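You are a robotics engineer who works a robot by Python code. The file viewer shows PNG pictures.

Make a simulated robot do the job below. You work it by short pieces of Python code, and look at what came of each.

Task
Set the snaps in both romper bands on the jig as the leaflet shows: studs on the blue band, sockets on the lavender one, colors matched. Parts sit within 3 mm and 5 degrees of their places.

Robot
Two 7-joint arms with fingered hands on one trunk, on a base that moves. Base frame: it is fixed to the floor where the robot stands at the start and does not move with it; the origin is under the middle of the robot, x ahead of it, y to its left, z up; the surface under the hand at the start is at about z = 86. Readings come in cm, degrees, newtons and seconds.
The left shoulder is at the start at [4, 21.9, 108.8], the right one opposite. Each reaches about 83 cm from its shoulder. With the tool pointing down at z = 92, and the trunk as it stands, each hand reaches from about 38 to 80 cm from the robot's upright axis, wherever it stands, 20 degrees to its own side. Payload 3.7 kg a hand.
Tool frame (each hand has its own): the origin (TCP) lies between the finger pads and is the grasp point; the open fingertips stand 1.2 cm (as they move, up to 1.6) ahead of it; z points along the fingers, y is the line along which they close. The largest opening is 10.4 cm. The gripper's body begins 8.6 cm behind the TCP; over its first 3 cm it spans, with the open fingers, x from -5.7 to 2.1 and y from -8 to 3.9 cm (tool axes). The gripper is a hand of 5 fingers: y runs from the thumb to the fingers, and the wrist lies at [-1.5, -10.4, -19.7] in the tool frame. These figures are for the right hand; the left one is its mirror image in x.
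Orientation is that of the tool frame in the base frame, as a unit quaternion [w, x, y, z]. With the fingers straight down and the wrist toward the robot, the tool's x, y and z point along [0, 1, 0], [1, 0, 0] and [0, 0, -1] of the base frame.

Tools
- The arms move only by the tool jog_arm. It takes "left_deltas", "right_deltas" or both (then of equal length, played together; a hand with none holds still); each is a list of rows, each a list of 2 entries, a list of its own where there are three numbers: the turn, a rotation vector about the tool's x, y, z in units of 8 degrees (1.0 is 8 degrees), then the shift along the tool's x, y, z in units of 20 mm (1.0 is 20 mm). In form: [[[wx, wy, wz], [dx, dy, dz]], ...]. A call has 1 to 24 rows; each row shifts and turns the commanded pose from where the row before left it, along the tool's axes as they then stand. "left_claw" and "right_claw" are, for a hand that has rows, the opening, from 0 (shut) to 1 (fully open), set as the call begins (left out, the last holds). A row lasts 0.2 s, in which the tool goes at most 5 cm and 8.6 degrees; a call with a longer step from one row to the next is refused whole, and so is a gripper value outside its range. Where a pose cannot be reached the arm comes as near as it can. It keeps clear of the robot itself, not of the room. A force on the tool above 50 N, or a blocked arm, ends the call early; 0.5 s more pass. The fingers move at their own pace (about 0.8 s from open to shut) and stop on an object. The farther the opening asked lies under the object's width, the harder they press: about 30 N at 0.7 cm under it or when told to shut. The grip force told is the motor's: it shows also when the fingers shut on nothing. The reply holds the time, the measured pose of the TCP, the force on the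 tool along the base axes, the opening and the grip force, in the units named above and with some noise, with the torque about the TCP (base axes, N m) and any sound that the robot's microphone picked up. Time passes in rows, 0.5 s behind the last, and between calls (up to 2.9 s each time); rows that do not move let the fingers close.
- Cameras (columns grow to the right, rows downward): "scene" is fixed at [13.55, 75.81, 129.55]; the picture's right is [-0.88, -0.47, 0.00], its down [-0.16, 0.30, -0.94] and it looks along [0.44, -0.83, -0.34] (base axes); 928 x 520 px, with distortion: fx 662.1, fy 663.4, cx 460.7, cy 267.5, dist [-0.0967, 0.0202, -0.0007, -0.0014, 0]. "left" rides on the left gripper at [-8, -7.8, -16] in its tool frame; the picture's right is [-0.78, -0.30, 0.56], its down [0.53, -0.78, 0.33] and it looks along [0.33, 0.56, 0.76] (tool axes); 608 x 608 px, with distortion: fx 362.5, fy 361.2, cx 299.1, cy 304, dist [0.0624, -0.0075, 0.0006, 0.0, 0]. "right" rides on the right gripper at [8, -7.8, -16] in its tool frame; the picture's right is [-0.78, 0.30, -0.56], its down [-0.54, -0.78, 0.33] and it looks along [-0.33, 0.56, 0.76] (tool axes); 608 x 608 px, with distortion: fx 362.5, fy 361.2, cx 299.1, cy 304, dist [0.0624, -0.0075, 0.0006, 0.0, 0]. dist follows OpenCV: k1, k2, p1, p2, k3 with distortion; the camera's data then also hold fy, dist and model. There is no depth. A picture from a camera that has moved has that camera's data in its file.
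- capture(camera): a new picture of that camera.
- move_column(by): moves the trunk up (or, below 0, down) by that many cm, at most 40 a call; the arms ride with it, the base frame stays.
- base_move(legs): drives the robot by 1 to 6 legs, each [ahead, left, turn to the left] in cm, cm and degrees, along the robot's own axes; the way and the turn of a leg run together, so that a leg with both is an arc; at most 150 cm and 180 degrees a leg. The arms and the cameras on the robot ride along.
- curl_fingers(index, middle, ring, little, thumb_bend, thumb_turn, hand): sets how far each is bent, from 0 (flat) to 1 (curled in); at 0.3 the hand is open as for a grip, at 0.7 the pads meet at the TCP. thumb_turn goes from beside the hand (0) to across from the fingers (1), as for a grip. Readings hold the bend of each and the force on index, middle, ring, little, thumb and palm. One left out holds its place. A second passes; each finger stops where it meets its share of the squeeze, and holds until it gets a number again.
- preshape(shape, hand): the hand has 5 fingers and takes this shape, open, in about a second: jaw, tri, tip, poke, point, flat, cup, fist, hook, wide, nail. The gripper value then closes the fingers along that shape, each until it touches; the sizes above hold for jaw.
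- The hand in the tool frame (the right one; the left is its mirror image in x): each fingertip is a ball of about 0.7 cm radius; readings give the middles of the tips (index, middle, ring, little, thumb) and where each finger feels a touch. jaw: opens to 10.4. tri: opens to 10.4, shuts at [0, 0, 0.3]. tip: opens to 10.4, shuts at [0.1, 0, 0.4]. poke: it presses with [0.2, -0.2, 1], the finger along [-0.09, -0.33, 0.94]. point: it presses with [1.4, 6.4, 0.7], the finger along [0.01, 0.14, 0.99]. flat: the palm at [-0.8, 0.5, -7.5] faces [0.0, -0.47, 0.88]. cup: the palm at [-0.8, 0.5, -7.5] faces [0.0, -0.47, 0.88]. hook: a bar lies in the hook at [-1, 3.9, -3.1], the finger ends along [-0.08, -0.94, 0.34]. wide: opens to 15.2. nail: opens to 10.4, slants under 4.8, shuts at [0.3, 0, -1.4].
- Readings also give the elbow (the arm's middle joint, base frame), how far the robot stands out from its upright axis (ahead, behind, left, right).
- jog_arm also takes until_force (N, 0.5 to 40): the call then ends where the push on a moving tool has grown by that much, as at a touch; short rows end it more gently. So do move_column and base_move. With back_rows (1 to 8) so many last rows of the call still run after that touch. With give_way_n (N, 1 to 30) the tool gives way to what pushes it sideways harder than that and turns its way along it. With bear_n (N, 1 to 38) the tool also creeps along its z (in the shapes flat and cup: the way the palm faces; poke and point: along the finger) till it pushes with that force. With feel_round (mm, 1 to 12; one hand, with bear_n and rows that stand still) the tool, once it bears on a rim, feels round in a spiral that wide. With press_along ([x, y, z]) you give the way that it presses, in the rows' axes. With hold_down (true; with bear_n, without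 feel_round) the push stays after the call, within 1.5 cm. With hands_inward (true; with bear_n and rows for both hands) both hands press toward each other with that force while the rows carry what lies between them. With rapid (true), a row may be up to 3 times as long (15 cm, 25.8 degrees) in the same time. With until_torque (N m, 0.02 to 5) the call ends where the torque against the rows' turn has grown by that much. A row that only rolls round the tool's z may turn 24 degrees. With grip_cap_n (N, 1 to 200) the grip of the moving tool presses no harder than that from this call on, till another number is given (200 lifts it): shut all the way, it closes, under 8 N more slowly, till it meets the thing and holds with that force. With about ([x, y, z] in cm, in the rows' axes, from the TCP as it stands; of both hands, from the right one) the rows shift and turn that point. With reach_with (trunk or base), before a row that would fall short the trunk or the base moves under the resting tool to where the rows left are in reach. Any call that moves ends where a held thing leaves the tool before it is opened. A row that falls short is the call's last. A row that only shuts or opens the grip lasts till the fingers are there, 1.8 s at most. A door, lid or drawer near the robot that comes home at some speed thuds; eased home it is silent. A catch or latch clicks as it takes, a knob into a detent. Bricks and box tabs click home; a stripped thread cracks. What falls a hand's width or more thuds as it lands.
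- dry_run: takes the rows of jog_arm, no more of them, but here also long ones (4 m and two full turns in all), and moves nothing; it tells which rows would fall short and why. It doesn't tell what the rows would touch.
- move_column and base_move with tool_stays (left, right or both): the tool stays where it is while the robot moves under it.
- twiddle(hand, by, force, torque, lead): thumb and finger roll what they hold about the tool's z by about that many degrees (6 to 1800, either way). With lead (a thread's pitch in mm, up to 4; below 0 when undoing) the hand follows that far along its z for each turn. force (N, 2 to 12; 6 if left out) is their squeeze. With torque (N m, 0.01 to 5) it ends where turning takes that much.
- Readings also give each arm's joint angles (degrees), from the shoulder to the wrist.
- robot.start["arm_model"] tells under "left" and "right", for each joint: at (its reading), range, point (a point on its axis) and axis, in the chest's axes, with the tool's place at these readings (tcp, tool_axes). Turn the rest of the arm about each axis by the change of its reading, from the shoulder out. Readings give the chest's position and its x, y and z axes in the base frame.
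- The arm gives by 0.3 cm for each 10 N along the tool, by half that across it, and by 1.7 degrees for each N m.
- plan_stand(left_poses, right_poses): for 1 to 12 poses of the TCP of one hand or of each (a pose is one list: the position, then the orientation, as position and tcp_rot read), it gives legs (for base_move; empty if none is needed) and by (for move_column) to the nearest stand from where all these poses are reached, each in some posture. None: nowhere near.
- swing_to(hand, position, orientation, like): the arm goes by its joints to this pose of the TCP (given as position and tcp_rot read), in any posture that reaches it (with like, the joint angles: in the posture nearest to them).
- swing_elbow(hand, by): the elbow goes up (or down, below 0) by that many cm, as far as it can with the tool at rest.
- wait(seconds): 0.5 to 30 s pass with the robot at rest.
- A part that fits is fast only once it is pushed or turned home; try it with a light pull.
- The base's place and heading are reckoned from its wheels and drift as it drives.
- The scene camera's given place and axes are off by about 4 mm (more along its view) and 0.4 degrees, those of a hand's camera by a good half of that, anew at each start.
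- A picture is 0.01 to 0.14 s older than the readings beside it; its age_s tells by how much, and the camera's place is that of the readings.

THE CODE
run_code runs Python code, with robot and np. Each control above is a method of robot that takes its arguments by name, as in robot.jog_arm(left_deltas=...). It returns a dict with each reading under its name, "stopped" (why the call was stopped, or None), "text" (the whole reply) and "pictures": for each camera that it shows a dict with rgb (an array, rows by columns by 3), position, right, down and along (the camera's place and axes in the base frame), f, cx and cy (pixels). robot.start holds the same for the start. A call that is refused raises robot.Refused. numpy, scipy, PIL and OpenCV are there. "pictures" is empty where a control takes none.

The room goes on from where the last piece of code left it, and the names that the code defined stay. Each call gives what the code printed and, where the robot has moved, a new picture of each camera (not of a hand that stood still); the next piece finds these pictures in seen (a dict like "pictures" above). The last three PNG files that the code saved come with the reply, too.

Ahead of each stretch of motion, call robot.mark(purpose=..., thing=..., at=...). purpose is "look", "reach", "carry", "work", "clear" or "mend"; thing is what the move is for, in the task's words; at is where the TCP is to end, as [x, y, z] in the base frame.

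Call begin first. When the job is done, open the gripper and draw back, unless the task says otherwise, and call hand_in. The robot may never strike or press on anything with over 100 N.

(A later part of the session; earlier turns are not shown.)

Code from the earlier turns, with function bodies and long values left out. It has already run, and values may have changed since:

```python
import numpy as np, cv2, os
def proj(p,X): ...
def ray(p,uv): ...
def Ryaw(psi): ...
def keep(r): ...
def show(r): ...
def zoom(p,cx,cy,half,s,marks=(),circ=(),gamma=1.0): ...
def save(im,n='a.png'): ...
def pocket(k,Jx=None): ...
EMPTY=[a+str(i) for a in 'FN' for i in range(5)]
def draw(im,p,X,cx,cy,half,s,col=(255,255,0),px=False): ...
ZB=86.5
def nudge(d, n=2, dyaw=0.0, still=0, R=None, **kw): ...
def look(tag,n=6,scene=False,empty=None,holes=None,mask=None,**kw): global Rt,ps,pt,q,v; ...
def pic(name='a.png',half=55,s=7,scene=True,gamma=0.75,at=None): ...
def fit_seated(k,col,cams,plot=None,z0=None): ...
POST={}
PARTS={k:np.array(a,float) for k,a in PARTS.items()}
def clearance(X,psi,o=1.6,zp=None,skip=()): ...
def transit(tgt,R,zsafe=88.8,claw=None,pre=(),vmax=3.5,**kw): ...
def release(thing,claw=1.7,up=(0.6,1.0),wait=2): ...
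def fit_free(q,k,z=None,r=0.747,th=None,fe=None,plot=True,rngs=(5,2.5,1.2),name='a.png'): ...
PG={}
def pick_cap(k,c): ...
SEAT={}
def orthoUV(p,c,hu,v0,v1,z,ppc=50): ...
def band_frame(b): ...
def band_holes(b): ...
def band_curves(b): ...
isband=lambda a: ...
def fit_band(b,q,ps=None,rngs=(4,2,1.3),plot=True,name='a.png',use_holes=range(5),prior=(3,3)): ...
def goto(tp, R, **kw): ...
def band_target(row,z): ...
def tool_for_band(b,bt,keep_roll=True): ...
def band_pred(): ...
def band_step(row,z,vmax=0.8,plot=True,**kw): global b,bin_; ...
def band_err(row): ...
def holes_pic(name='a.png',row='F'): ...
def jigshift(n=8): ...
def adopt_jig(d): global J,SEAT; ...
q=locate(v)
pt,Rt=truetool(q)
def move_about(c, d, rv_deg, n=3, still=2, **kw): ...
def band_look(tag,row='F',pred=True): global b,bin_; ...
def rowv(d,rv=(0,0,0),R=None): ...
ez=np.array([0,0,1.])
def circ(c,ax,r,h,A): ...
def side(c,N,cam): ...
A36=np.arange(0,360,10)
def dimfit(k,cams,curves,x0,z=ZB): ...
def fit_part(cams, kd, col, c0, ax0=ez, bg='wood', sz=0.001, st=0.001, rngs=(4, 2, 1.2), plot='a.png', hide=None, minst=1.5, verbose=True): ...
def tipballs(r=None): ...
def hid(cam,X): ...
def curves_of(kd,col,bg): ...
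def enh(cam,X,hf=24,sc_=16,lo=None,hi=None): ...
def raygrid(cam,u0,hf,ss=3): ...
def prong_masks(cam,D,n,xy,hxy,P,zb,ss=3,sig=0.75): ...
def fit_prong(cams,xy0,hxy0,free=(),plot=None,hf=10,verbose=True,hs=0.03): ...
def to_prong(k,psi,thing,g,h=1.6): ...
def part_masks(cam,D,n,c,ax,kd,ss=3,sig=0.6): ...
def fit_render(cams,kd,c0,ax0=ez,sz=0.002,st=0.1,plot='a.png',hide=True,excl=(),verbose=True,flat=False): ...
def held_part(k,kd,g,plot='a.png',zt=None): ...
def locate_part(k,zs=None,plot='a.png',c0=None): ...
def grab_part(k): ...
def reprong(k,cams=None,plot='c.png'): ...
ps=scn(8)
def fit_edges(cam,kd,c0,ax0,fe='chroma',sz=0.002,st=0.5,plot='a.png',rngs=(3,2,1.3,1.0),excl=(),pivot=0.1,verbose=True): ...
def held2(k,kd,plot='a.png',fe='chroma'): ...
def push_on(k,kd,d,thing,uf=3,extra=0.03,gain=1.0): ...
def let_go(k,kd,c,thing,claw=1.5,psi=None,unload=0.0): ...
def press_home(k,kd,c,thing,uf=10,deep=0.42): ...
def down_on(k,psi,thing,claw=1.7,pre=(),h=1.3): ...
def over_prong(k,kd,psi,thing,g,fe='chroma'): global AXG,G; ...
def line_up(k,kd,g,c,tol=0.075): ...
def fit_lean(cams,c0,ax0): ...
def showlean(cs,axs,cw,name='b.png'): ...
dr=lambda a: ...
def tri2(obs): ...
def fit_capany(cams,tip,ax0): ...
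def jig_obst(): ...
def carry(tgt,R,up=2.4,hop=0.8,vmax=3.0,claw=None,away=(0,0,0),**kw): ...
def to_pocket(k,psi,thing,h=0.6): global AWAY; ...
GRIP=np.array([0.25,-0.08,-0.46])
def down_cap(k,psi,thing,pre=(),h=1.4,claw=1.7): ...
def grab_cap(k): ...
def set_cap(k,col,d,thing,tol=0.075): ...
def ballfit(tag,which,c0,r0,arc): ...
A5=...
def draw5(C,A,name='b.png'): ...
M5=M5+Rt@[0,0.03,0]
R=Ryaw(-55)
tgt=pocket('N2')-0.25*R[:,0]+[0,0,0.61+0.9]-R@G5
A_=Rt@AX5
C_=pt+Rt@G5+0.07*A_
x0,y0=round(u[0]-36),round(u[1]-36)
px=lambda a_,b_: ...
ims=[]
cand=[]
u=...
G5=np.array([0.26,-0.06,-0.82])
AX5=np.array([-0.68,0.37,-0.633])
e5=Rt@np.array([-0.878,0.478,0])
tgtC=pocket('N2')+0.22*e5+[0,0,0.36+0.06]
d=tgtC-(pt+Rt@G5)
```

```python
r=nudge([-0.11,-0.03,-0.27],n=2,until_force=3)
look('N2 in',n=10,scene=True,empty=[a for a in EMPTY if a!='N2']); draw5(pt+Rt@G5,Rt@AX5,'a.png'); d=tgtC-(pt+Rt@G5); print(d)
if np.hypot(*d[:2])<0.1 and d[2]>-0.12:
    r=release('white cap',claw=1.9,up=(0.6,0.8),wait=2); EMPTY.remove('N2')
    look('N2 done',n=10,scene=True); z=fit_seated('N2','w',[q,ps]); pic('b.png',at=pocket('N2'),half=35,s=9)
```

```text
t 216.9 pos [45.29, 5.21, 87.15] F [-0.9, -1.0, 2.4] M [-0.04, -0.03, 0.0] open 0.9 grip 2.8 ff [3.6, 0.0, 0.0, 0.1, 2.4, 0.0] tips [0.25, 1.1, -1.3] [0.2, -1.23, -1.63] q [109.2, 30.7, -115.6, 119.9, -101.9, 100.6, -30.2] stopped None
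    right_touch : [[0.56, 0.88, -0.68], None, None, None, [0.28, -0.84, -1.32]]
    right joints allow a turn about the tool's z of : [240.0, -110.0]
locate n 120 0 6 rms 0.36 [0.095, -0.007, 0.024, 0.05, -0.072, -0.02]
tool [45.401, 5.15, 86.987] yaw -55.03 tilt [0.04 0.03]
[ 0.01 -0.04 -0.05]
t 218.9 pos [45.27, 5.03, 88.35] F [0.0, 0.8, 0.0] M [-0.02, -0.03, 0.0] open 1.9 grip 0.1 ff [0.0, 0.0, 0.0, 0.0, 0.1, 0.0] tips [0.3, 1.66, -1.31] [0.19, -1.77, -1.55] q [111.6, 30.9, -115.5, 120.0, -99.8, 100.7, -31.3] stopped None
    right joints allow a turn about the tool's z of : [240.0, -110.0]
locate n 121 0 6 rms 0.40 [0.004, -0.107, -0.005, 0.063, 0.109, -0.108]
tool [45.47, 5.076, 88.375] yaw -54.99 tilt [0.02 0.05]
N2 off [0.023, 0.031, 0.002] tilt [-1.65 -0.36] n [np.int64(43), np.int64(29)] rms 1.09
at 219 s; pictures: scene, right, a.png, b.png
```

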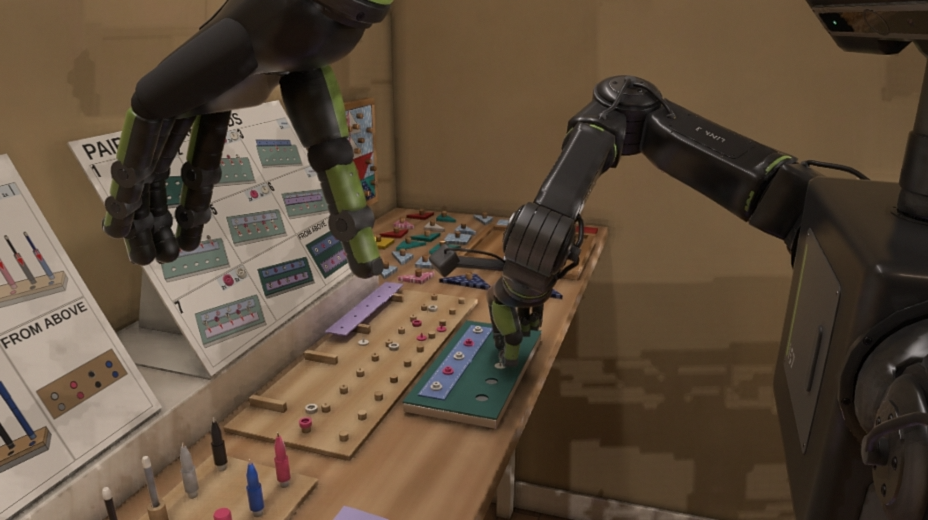

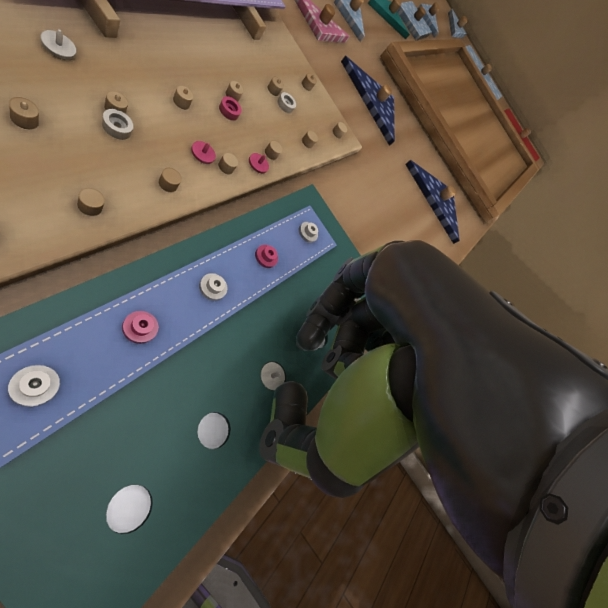

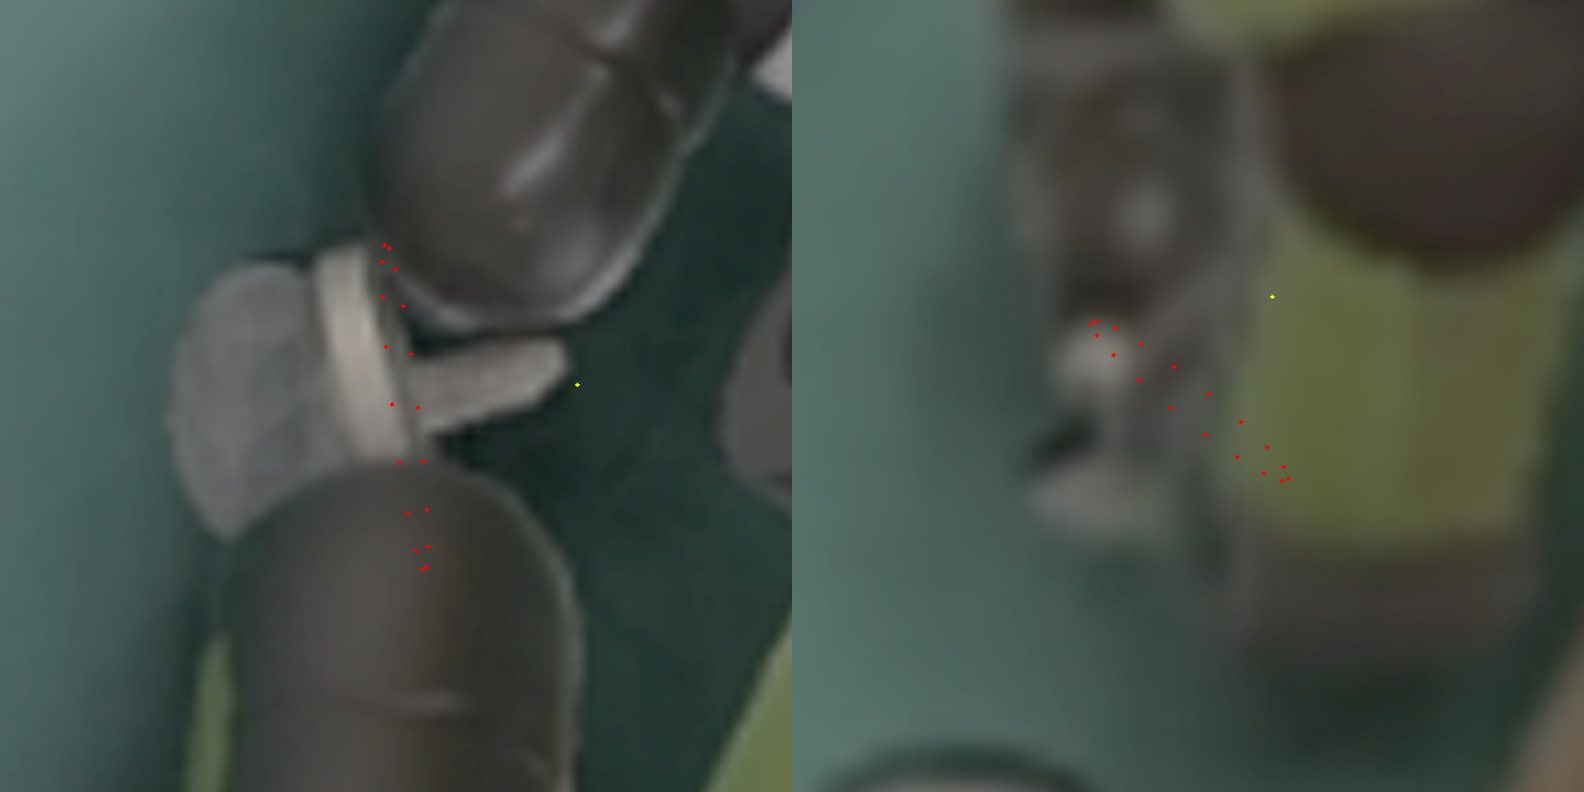

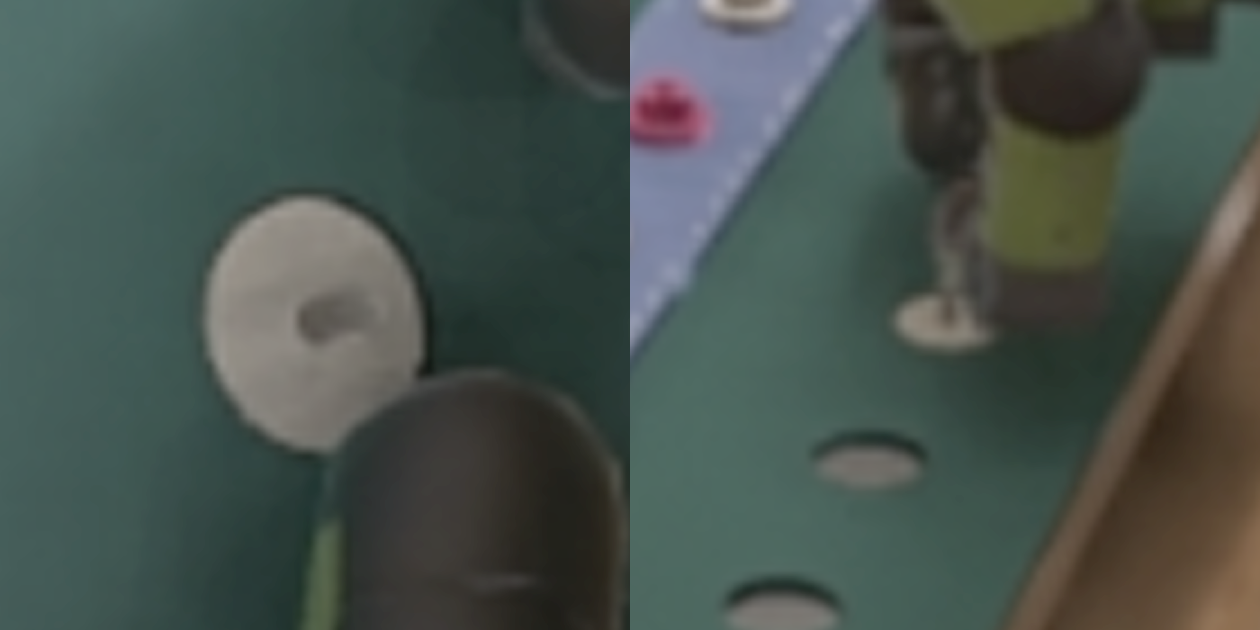

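```python
SEAT['N2']=z
def hand_balls(o,shape='nail'):
    out=[]
    def cap_(a,b,ra,rb,n=6):
        for t in np.linspace(0,1,n): out.append(np.r_[np.array(a)*(1-t)+np.array(b)*t,ra*(1-t)+rb*t])
    h=0.7+o/2   # (x, y, height over the nails)
    cap_((-.04,-h,.78),(-.04,-h-2.2,1.15),.75,.8); cap_((-.04,-h-2.2,1.15),(0,-h-2.3,4.2),.8,.9); cap_((0,-h-2.3,4.2),(0,-4,7.5),1.1,1.6)
    cap_((.04,h,.7),(.08,h+1.9,1.33),.66,.74); cap_((.08,h+1.9,1.33),(0.15,h+3.3,3.1),.72,.75); cap_((0.15,h+3.3,3.1),(.3,3.8,7),.75,.9)
    cap_((-1.3,0.3,2.5),(-1.4,2.8,3.0),.7,.75); cap_((-2.9,0.3,3.3),(-3.2,2.8,3.6),.7,.75)
    return np.array(out)
def scan(X,skip,o=1.6,zp=None,rng=range(-99,42,3),th=0.0):
    res_=[(psi,)+clearance(X,psi,o,zp,skip) for psi in rng]; return ' '.join('%d:%.2f(%s)'%r_ for r_ in res_ if r_[1]>th)
print('p0',scan(PARTS['p0'],('p0',))); print('w0',scan(PARTS['w0'],('w0',)))
for ang in (-10,5,20,35):
    for dist in (1.2,1.5,1.8,2.2):
        Xc=PARTS['p1']+dist*dr(ang)[:2]; best=max((round(float(clearance(Xc,psi,1.6,None,('p1','p0'))[0]),2),psi) for psi in range(-90,40,3)); print(ang,dist,best,end=' | ')
    print()
print('rake lanes',scan(PARTS['p1']+0.8*dr(15)[:2],('p1','p0'),zp=ZB+0.62,rng=range(-40,42,5),th=-0.2))
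```

```text
p0 -87:0.06(n6) -84:0.13(n6) -42:0.02(n5) -39:0.18(n5) -36:0.34(n5) -33:0.44(f6) -30:0.29(f6) -27:0.15(f6) -24:0.01(f6)
w0 -99:0.85(block2) -96:0.71(block2) -93:0.57(block2) -90:0.41(block2) -87:0.25(block2) -84:0.09(block2)
-10 1.2 (0.5, -33) | -10 1.5 (0.38, -33) | -10 1.8 (0.25, -33) | -10 2.2 (0.47, -84) | 
5 1.2 (0.27, -33) | 5 1.5 (0.09, -33) | 5 1.8 (0.12, -84) | 5 2.2 (0.52, -84) | 
20 1.2 (0.12, 36) | 20 1.5 (0.24, 27) | 20 1.8 (0.24, 24) | 20 2.2 (0.44, -84) | 
35 1.2 (0.17, 39) | 35 1.5 (0.09, 27) | 35 1.8 (0.25, 18) | 35 2.2 (0.37, 12) | 
rake lanes -40:0.44(n6) -35:0.58(n6) -30:0.52(jig) -25:0.39(jig) -20:0.30(jig) -15:0.23(jig) -10:0.18(jig) -5:0.16(jig) 0:0.14(jig) 5:0.14(jig) 10:0.14(jig) 15:0.14(jig) 20:0.15(jig) 25:0.17(jig) 30:0.20(jig) 35:0.26(jig) 40:0.29(n7)
at 219 s; pictures: none, as the robot has not moved
```

```python
e1=dr(-12); THC=np.array([0.19,-1.63,-0.46]); R=Ryaw(-33)
B0=np.r_[PARTS['p1'],ZB]-1.1*e1; tgt=B0+[0,0,1.55]-R@THC
robot.mark(purpose='reach',thing='pink cap',at=[float(a) for a in tgt-[0,0,0.93]])
r=transit(tgt,R,claw=1.7/10.4,zsafe=88.6)
look('p1 above',n=8,skip=['p1']); c=fit_free(q,'p1',name='c.png'); print(B0+[0,0,0.62]-(pt+Rt@THC)); pic('b.png',half=60,s=7)
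```

```text
t 220.6 pos [58.65, -2.79, 87.33] F [0.4, 0.0, 0.0] M [0.0, 0.02, 0.0] open 1.66 grip 0.0 ff [0.0, 0.0, 0.1, 0.1, 0.0, 0.0] tips [0.21, 1.57, -1.44] [0.22, -1.77, -1.58] q [110.5, 45.3, -120.7, 103.4, -116.9, 77.8, -75.6] stopped None
    right joints allow a turn about the tool's z of : [280.0, -70.0]
locate n 23 5 4 rms 0.52 [0.068, -0.026, -0.085, -0.024, 0.106, 0.01]
tool [58.825, -2.852, 87.323] yaw -32.94 tilt [-0.26  0.17]
p1 [58.794, -1.834, 86.69] moved [ 0.   -0.03] n 60 rms 1.36 in tool [ 0.84 -0.58  0.64]
[ 0.15  0.23 -0.67]
at 221 s; pictures: scene, right, c.png, b.png
```

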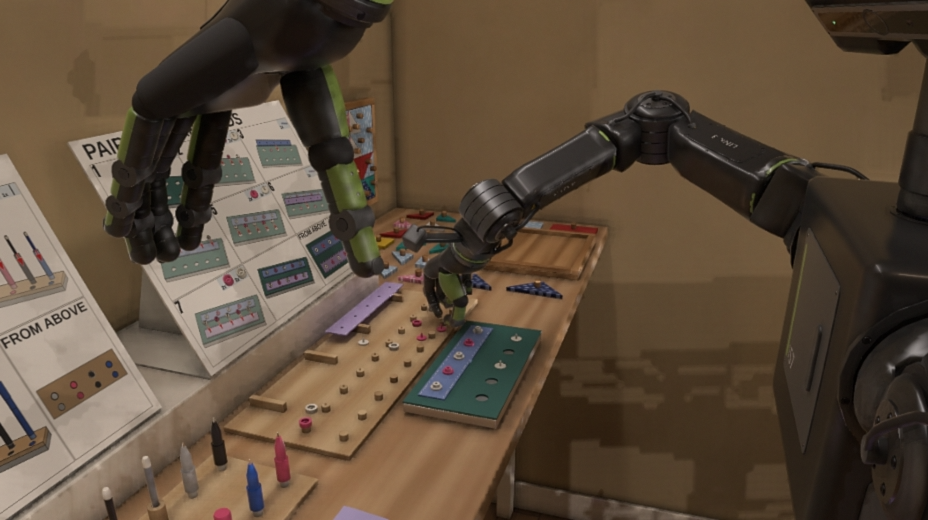

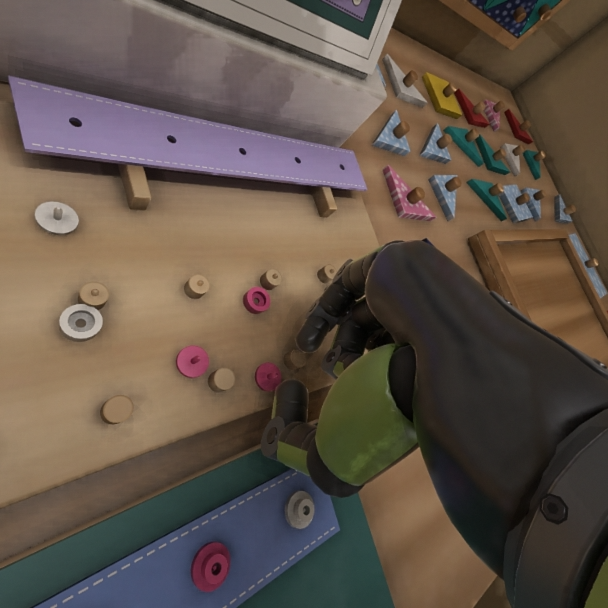

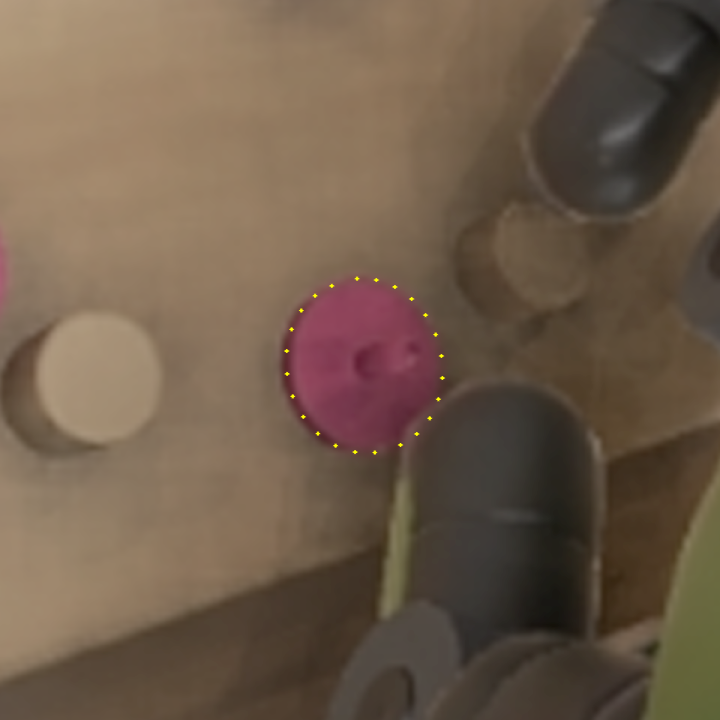

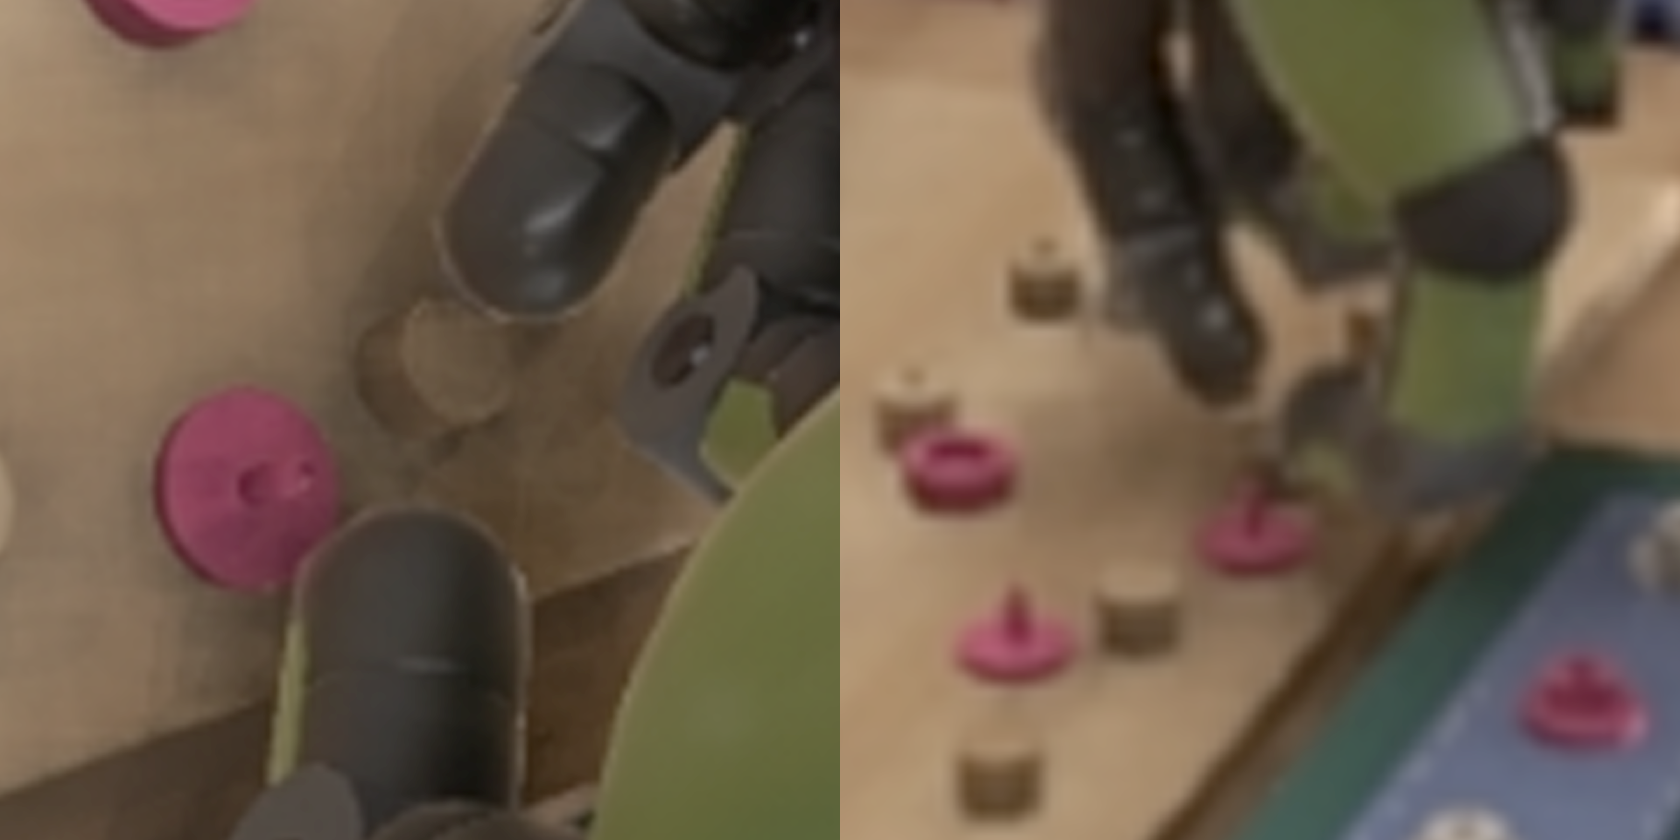

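```python
B0=np.r_[c[:2],ZB]-1.1*e1; d=B0+[0,0,0.98]-(pt+Rt@THC); print(d)
robot.mark(purpose='work',thing='pink cap',at=[float(a) for a in pt+d+1.65*e1-0.33*ez])
rows=[rowv(d),rowv(0.35*e1-0.3*ez),rowv(0.45*e1-0.03*ez),rowv(0.45*e1),rowv(0.4*e1)]
r=keep(robot.jog_arm(right_deltas=rows,until_force=3)); show(r)
PG.pop('p1',None); look('p1 pushed',n=8); PARTS['p1']=(pt+Rt@THC+0.66*e1)[:2]; c=fit_free(q,'p1',name='c.png',rngs=(7,4,2.5,1.2)); PARTS['p1']=c[:2].copy(); pic('b.png',half=60,s=7)
print(scan(PARTS['p1'],('p1',),rng=range(-60,0,3),th=-0.1))
```

```text
[ 0.16  0.2  -0.31]
t 222.3 pos [60.4, -2.97, 86.95] F [0.3, 0.0, 0.1] M [0.0, -0.04, -0.02] open 1.66 grip 0.0 ff [0.1, 0.0, 0.1, 0.0, 0.0, 0.0] tips [0.21, 1.57, -1.44] [0.22, -1.77, -1.58] q [109.4, 43.4, -121.6, 99.0, -116.6, 75.2, -76.9] stopped None
    right joints allow a turn about the tool's z of : [110.0, -60.0]
locate n 22 5 4 rms 0.55 [0.028, -0.175, -0.041, -0.042, 0.117, -0.004]
tool [60.522, -2.883, 86.808] yaw -33.04 tilt [-0.2   0.18]
p1 [59.851, -2.257, 86.69] moved [-0.06 -0.28] n 32 rms 0.91 in tool [ 0.16 -0.9   0.12]
-51:-0.03(n6) -48:0.13(n6) -45:0.26(n7) -42:0.32(n7) -39:0.38(n7) -36:0.44(n7) -33:0.48(jig) -30:0.36(jig) -27:0.25(jig) -24:0.14(jig) -21:0.05(jig) -18:-0.04(jig)
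at 222 s; pictures: scene, right, c.png, b.png
```

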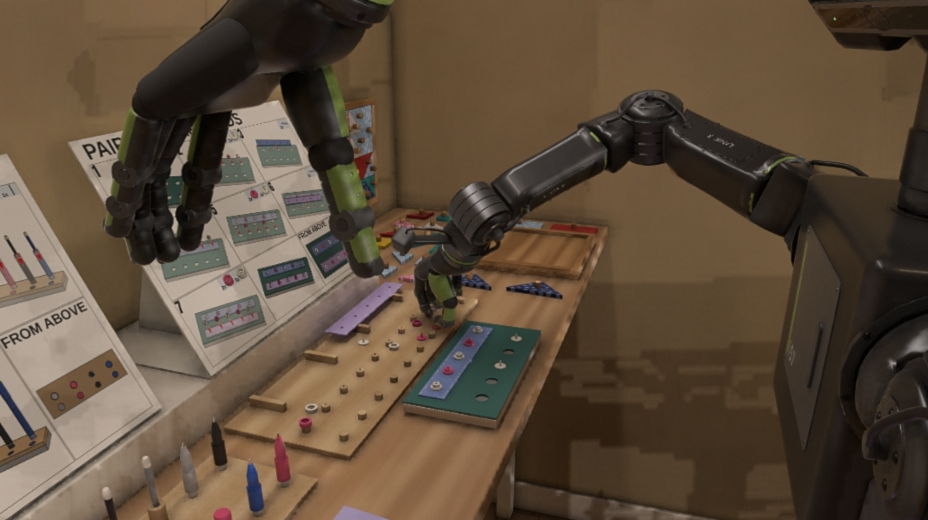

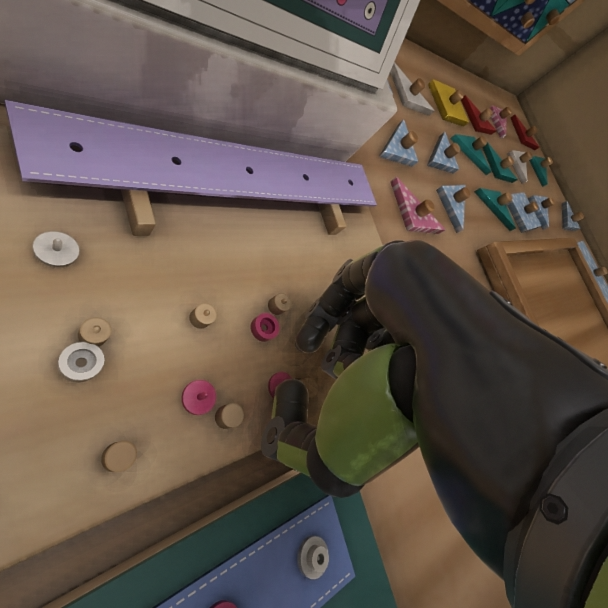

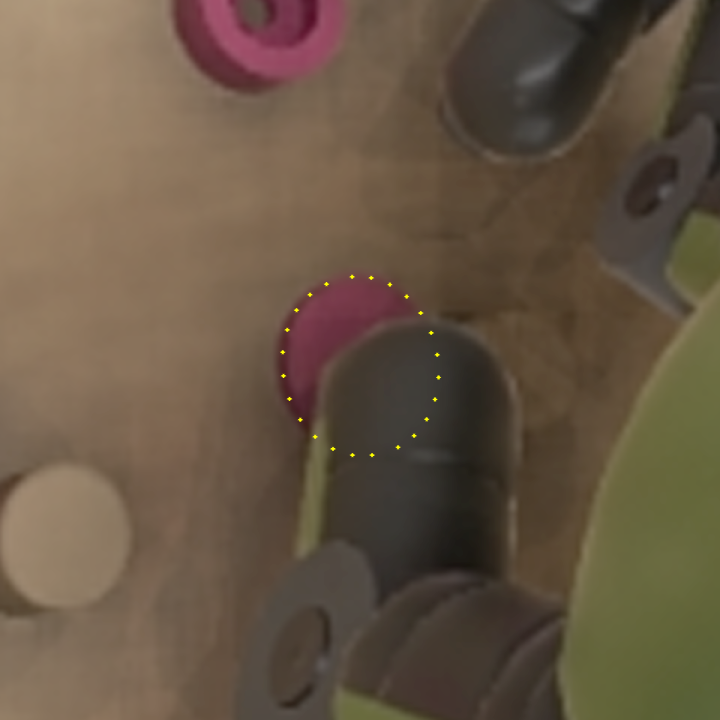

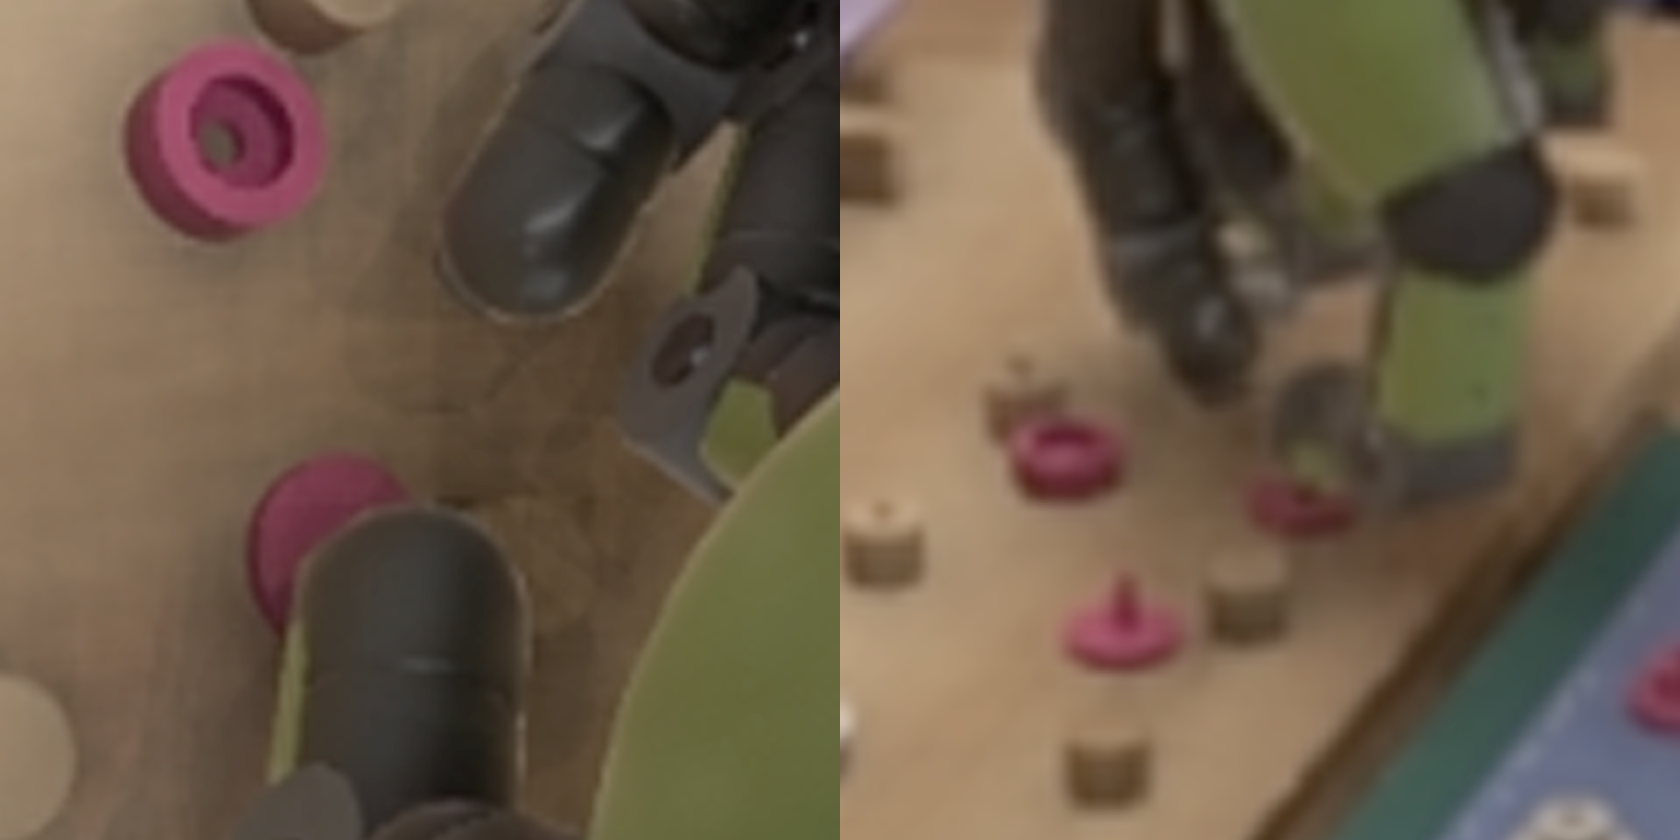

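```python
import inspect
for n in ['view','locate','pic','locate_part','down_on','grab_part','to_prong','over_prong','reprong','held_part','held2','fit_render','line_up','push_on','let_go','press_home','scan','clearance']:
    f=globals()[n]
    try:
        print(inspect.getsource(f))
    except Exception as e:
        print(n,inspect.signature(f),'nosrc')
look('p1 after push',skip=['p1']); c=fit_free(q,'p1'); pic('b.png')
print(POST)
```

```text
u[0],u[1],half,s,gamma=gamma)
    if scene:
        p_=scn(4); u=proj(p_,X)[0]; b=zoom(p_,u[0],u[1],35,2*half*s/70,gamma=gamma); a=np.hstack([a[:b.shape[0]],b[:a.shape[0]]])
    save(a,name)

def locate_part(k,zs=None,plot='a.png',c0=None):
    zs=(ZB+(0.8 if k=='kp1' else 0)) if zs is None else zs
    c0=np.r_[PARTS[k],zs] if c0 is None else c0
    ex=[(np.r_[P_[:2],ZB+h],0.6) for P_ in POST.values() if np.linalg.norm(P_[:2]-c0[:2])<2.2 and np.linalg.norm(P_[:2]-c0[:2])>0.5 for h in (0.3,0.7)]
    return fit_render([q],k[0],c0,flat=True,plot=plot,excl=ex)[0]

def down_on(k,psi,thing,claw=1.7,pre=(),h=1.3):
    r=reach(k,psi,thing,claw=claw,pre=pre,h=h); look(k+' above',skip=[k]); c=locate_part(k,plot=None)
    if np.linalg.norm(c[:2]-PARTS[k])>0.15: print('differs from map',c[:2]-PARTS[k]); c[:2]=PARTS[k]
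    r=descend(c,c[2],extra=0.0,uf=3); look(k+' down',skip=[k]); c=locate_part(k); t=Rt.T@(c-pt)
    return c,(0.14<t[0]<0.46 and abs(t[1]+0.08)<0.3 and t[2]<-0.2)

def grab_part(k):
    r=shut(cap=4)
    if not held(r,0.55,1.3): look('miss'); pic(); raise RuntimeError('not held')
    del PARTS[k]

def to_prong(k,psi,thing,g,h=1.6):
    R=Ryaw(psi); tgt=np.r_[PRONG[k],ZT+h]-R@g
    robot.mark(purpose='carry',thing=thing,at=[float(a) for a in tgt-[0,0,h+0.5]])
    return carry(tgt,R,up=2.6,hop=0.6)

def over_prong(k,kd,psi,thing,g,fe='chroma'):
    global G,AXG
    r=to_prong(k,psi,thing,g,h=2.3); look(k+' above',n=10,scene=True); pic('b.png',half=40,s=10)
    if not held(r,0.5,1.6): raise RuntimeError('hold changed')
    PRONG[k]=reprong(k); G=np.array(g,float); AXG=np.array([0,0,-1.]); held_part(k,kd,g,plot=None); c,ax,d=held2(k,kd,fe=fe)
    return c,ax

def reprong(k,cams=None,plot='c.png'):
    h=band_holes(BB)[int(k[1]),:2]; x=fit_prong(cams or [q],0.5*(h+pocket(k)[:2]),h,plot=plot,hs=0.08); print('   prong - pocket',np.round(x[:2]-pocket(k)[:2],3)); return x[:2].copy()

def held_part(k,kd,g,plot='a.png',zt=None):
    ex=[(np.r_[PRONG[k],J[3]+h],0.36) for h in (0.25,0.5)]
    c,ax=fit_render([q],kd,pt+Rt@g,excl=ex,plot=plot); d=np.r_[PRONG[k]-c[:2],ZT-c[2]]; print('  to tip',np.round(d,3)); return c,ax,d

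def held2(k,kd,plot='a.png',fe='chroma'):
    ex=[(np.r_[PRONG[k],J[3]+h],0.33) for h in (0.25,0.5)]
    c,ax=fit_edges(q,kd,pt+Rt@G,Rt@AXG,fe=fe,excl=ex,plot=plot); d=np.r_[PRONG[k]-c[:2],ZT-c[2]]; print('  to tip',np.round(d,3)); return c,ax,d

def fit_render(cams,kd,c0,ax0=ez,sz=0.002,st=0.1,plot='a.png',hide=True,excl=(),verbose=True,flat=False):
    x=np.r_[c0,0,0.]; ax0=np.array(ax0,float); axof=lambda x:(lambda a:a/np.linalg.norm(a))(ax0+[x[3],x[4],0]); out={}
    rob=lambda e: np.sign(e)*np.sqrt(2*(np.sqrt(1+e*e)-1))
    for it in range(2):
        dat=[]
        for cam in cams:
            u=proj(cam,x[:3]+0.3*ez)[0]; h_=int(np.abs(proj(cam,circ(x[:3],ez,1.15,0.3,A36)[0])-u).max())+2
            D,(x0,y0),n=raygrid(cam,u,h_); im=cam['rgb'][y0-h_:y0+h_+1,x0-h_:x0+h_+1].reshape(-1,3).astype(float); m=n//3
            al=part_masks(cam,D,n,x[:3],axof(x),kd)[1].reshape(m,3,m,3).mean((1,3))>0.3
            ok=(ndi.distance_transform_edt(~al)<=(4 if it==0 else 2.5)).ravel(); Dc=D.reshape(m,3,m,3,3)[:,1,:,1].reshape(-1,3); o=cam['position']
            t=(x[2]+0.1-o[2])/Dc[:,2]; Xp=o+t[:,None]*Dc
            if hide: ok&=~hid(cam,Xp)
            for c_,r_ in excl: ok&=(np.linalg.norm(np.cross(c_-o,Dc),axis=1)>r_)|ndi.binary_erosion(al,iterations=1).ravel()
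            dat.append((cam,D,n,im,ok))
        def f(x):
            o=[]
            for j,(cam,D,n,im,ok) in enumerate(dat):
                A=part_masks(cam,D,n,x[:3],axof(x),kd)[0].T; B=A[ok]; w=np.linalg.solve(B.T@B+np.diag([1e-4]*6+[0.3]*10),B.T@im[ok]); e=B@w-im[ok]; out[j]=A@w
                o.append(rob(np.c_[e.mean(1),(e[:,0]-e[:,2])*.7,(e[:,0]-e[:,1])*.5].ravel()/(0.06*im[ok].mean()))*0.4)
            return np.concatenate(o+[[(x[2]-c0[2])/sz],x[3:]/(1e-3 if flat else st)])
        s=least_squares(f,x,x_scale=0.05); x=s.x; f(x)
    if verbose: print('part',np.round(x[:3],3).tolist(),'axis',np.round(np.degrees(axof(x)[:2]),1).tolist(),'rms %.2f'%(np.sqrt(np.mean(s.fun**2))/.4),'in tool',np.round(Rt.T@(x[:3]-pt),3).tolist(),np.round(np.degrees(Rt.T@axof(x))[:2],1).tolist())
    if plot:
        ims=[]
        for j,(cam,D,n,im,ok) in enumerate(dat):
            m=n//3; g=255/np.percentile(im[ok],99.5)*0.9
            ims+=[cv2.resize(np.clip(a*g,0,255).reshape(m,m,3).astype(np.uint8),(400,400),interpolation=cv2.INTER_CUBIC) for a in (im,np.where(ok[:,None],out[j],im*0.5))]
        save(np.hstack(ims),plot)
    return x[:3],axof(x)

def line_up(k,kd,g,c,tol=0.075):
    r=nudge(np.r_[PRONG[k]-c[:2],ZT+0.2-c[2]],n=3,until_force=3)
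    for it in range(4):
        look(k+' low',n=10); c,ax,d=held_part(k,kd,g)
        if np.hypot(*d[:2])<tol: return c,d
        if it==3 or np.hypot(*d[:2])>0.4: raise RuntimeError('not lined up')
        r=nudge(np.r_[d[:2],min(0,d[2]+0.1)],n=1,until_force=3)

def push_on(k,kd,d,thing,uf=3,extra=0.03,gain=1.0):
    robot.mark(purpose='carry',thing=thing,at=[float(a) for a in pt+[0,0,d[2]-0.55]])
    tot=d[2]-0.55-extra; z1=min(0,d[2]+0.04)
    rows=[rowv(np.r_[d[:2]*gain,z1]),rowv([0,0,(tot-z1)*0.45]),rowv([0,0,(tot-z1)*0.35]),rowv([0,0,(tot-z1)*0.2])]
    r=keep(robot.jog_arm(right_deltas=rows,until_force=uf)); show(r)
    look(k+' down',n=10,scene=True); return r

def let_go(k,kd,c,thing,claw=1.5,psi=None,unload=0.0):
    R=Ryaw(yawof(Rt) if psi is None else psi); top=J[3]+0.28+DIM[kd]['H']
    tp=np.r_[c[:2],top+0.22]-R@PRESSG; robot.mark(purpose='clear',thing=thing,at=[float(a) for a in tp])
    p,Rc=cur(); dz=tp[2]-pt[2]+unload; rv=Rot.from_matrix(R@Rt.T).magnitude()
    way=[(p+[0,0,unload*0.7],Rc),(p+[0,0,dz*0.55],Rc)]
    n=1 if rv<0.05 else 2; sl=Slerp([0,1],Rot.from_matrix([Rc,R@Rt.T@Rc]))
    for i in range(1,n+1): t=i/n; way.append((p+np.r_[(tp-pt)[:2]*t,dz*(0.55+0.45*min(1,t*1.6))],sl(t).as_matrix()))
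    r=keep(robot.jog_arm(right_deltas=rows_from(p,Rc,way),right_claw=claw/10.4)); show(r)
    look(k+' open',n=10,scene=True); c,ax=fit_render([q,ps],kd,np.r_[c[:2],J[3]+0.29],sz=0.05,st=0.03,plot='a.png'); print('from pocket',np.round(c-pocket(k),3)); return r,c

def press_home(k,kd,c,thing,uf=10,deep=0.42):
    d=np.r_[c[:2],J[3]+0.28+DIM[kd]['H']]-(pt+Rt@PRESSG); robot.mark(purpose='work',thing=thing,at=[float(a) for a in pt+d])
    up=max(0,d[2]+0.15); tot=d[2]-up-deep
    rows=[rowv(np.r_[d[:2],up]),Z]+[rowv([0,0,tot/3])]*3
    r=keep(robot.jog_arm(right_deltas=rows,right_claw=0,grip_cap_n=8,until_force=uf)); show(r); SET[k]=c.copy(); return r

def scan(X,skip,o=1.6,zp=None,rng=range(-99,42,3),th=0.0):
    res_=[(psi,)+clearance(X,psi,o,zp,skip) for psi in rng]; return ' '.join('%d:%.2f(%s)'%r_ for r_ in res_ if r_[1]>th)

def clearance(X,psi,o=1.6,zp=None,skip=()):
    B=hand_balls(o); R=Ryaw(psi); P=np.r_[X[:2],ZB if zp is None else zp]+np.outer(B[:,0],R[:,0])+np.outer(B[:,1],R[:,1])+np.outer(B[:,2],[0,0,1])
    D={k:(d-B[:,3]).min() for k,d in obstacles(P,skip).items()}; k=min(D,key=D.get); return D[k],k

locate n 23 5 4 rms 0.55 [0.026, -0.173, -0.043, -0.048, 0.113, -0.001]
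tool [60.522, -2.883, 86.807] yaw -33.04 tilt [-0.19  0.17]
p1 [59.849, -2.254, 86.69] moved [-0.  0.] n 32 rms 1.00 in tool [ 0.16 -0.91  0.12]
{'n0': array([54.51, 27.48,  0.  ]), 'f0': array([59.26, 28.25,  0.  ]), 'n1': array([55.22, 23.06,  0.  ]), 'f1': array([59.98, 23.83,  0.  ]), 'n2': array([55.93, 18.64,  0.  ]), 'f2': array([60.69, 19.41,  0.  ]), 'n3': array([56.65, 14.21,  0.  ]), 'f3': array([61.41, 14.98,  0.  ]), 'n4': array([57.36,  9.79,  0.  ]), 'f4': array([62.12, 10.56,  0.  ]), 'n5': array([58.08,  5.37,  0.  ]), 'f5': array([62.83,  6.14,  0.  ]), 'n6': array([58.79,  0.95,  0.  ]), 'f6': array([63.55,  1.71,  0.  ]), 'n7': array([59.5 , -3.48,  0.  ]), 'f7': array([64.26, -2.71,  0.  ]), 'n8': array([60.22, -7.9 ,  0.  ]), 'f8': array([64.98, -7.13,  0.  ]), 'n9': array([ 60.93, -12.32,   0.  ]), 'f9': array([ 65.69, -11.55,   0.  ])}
at 222 s; pictures: a.png, b.png
```

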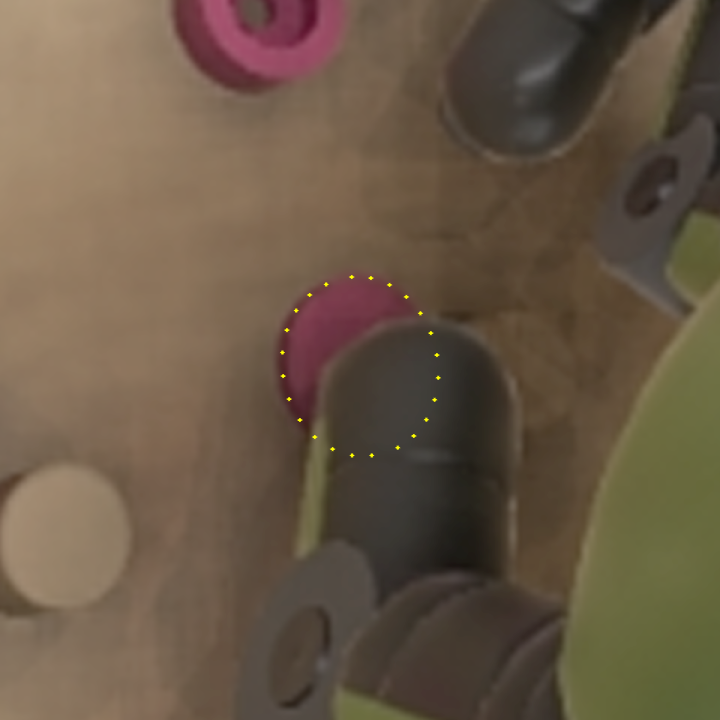

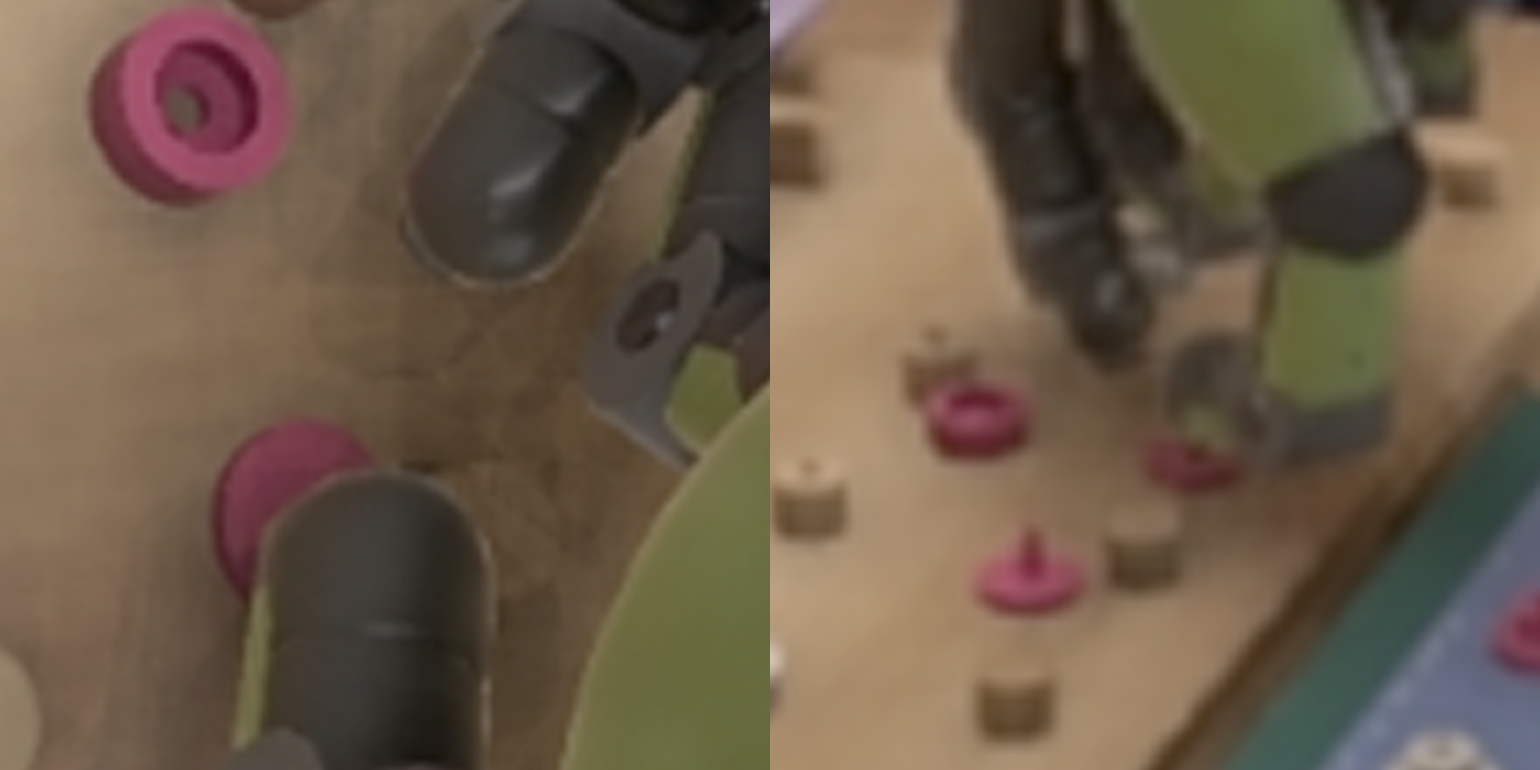

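```python
print(GRIP, clearance(PARTS['p1'],-33,1.66,None,['p1']))
tp=np.r_[c[:2],ZB]-Rt@GRIP
robot.mark(purpose='reach',thing='pink cap',at=[float(a) for a in tp])
d=tp-pt; print(d)
steps=[np.r_[d[:2]*0.7,d[2]*0.2],np.r_[d[:2]*0.3,d[2]*0.3],np.r_[0,0,d[2]*0.3],np.r_[0,0,d[2]*0.2]]
r=keep(robot.jog_arm(right_deltas=[rowv(s_) for s_ in steps],until_force=3)); show(r)
look('p1 down',skip=['p1']); c=fit_free(q,'p1'); pic('b.png')
```

```text
[ 0.25 -0.08 -0.46] (np.float64(0.4574897695105449), 'jig')
[-0.74  0.38 -0.77]
t 223.4 pos [59.75, -2.54, 86.29] F [-0.1, -0.2, -0.6] M [-0.01, 0.01, 0.0] open 1.66 grip 0.1 ff [0.0, 0.0, 0.0, 0.0, 0.1, 0.0] tips [0.21, 1.57, -1.44] [0.22, -1.77, -1.58] q [108.9, 43.5, -121.8, 100.6, -117.5, 75.6, -75.0] stopped None
    right joints allow a turn about the tool's z of : [120.0, -70.0]
locate n 23 5 4 rms 0.49 [-0.035, 0.005, -0.143, 0.041, 0.019, -0.107]
tool [59.794, -2.542, 86.136] yaw -33.05 tilt [-0.18  0.18]
p1 [59.86, -2.247, 86.69] moved [0.01 0.01] n 51 rms 1.58 in tool [ 0.28 -0.11 -0.55]
at 223 s; pictures: scene, right, a.png, b.png
```

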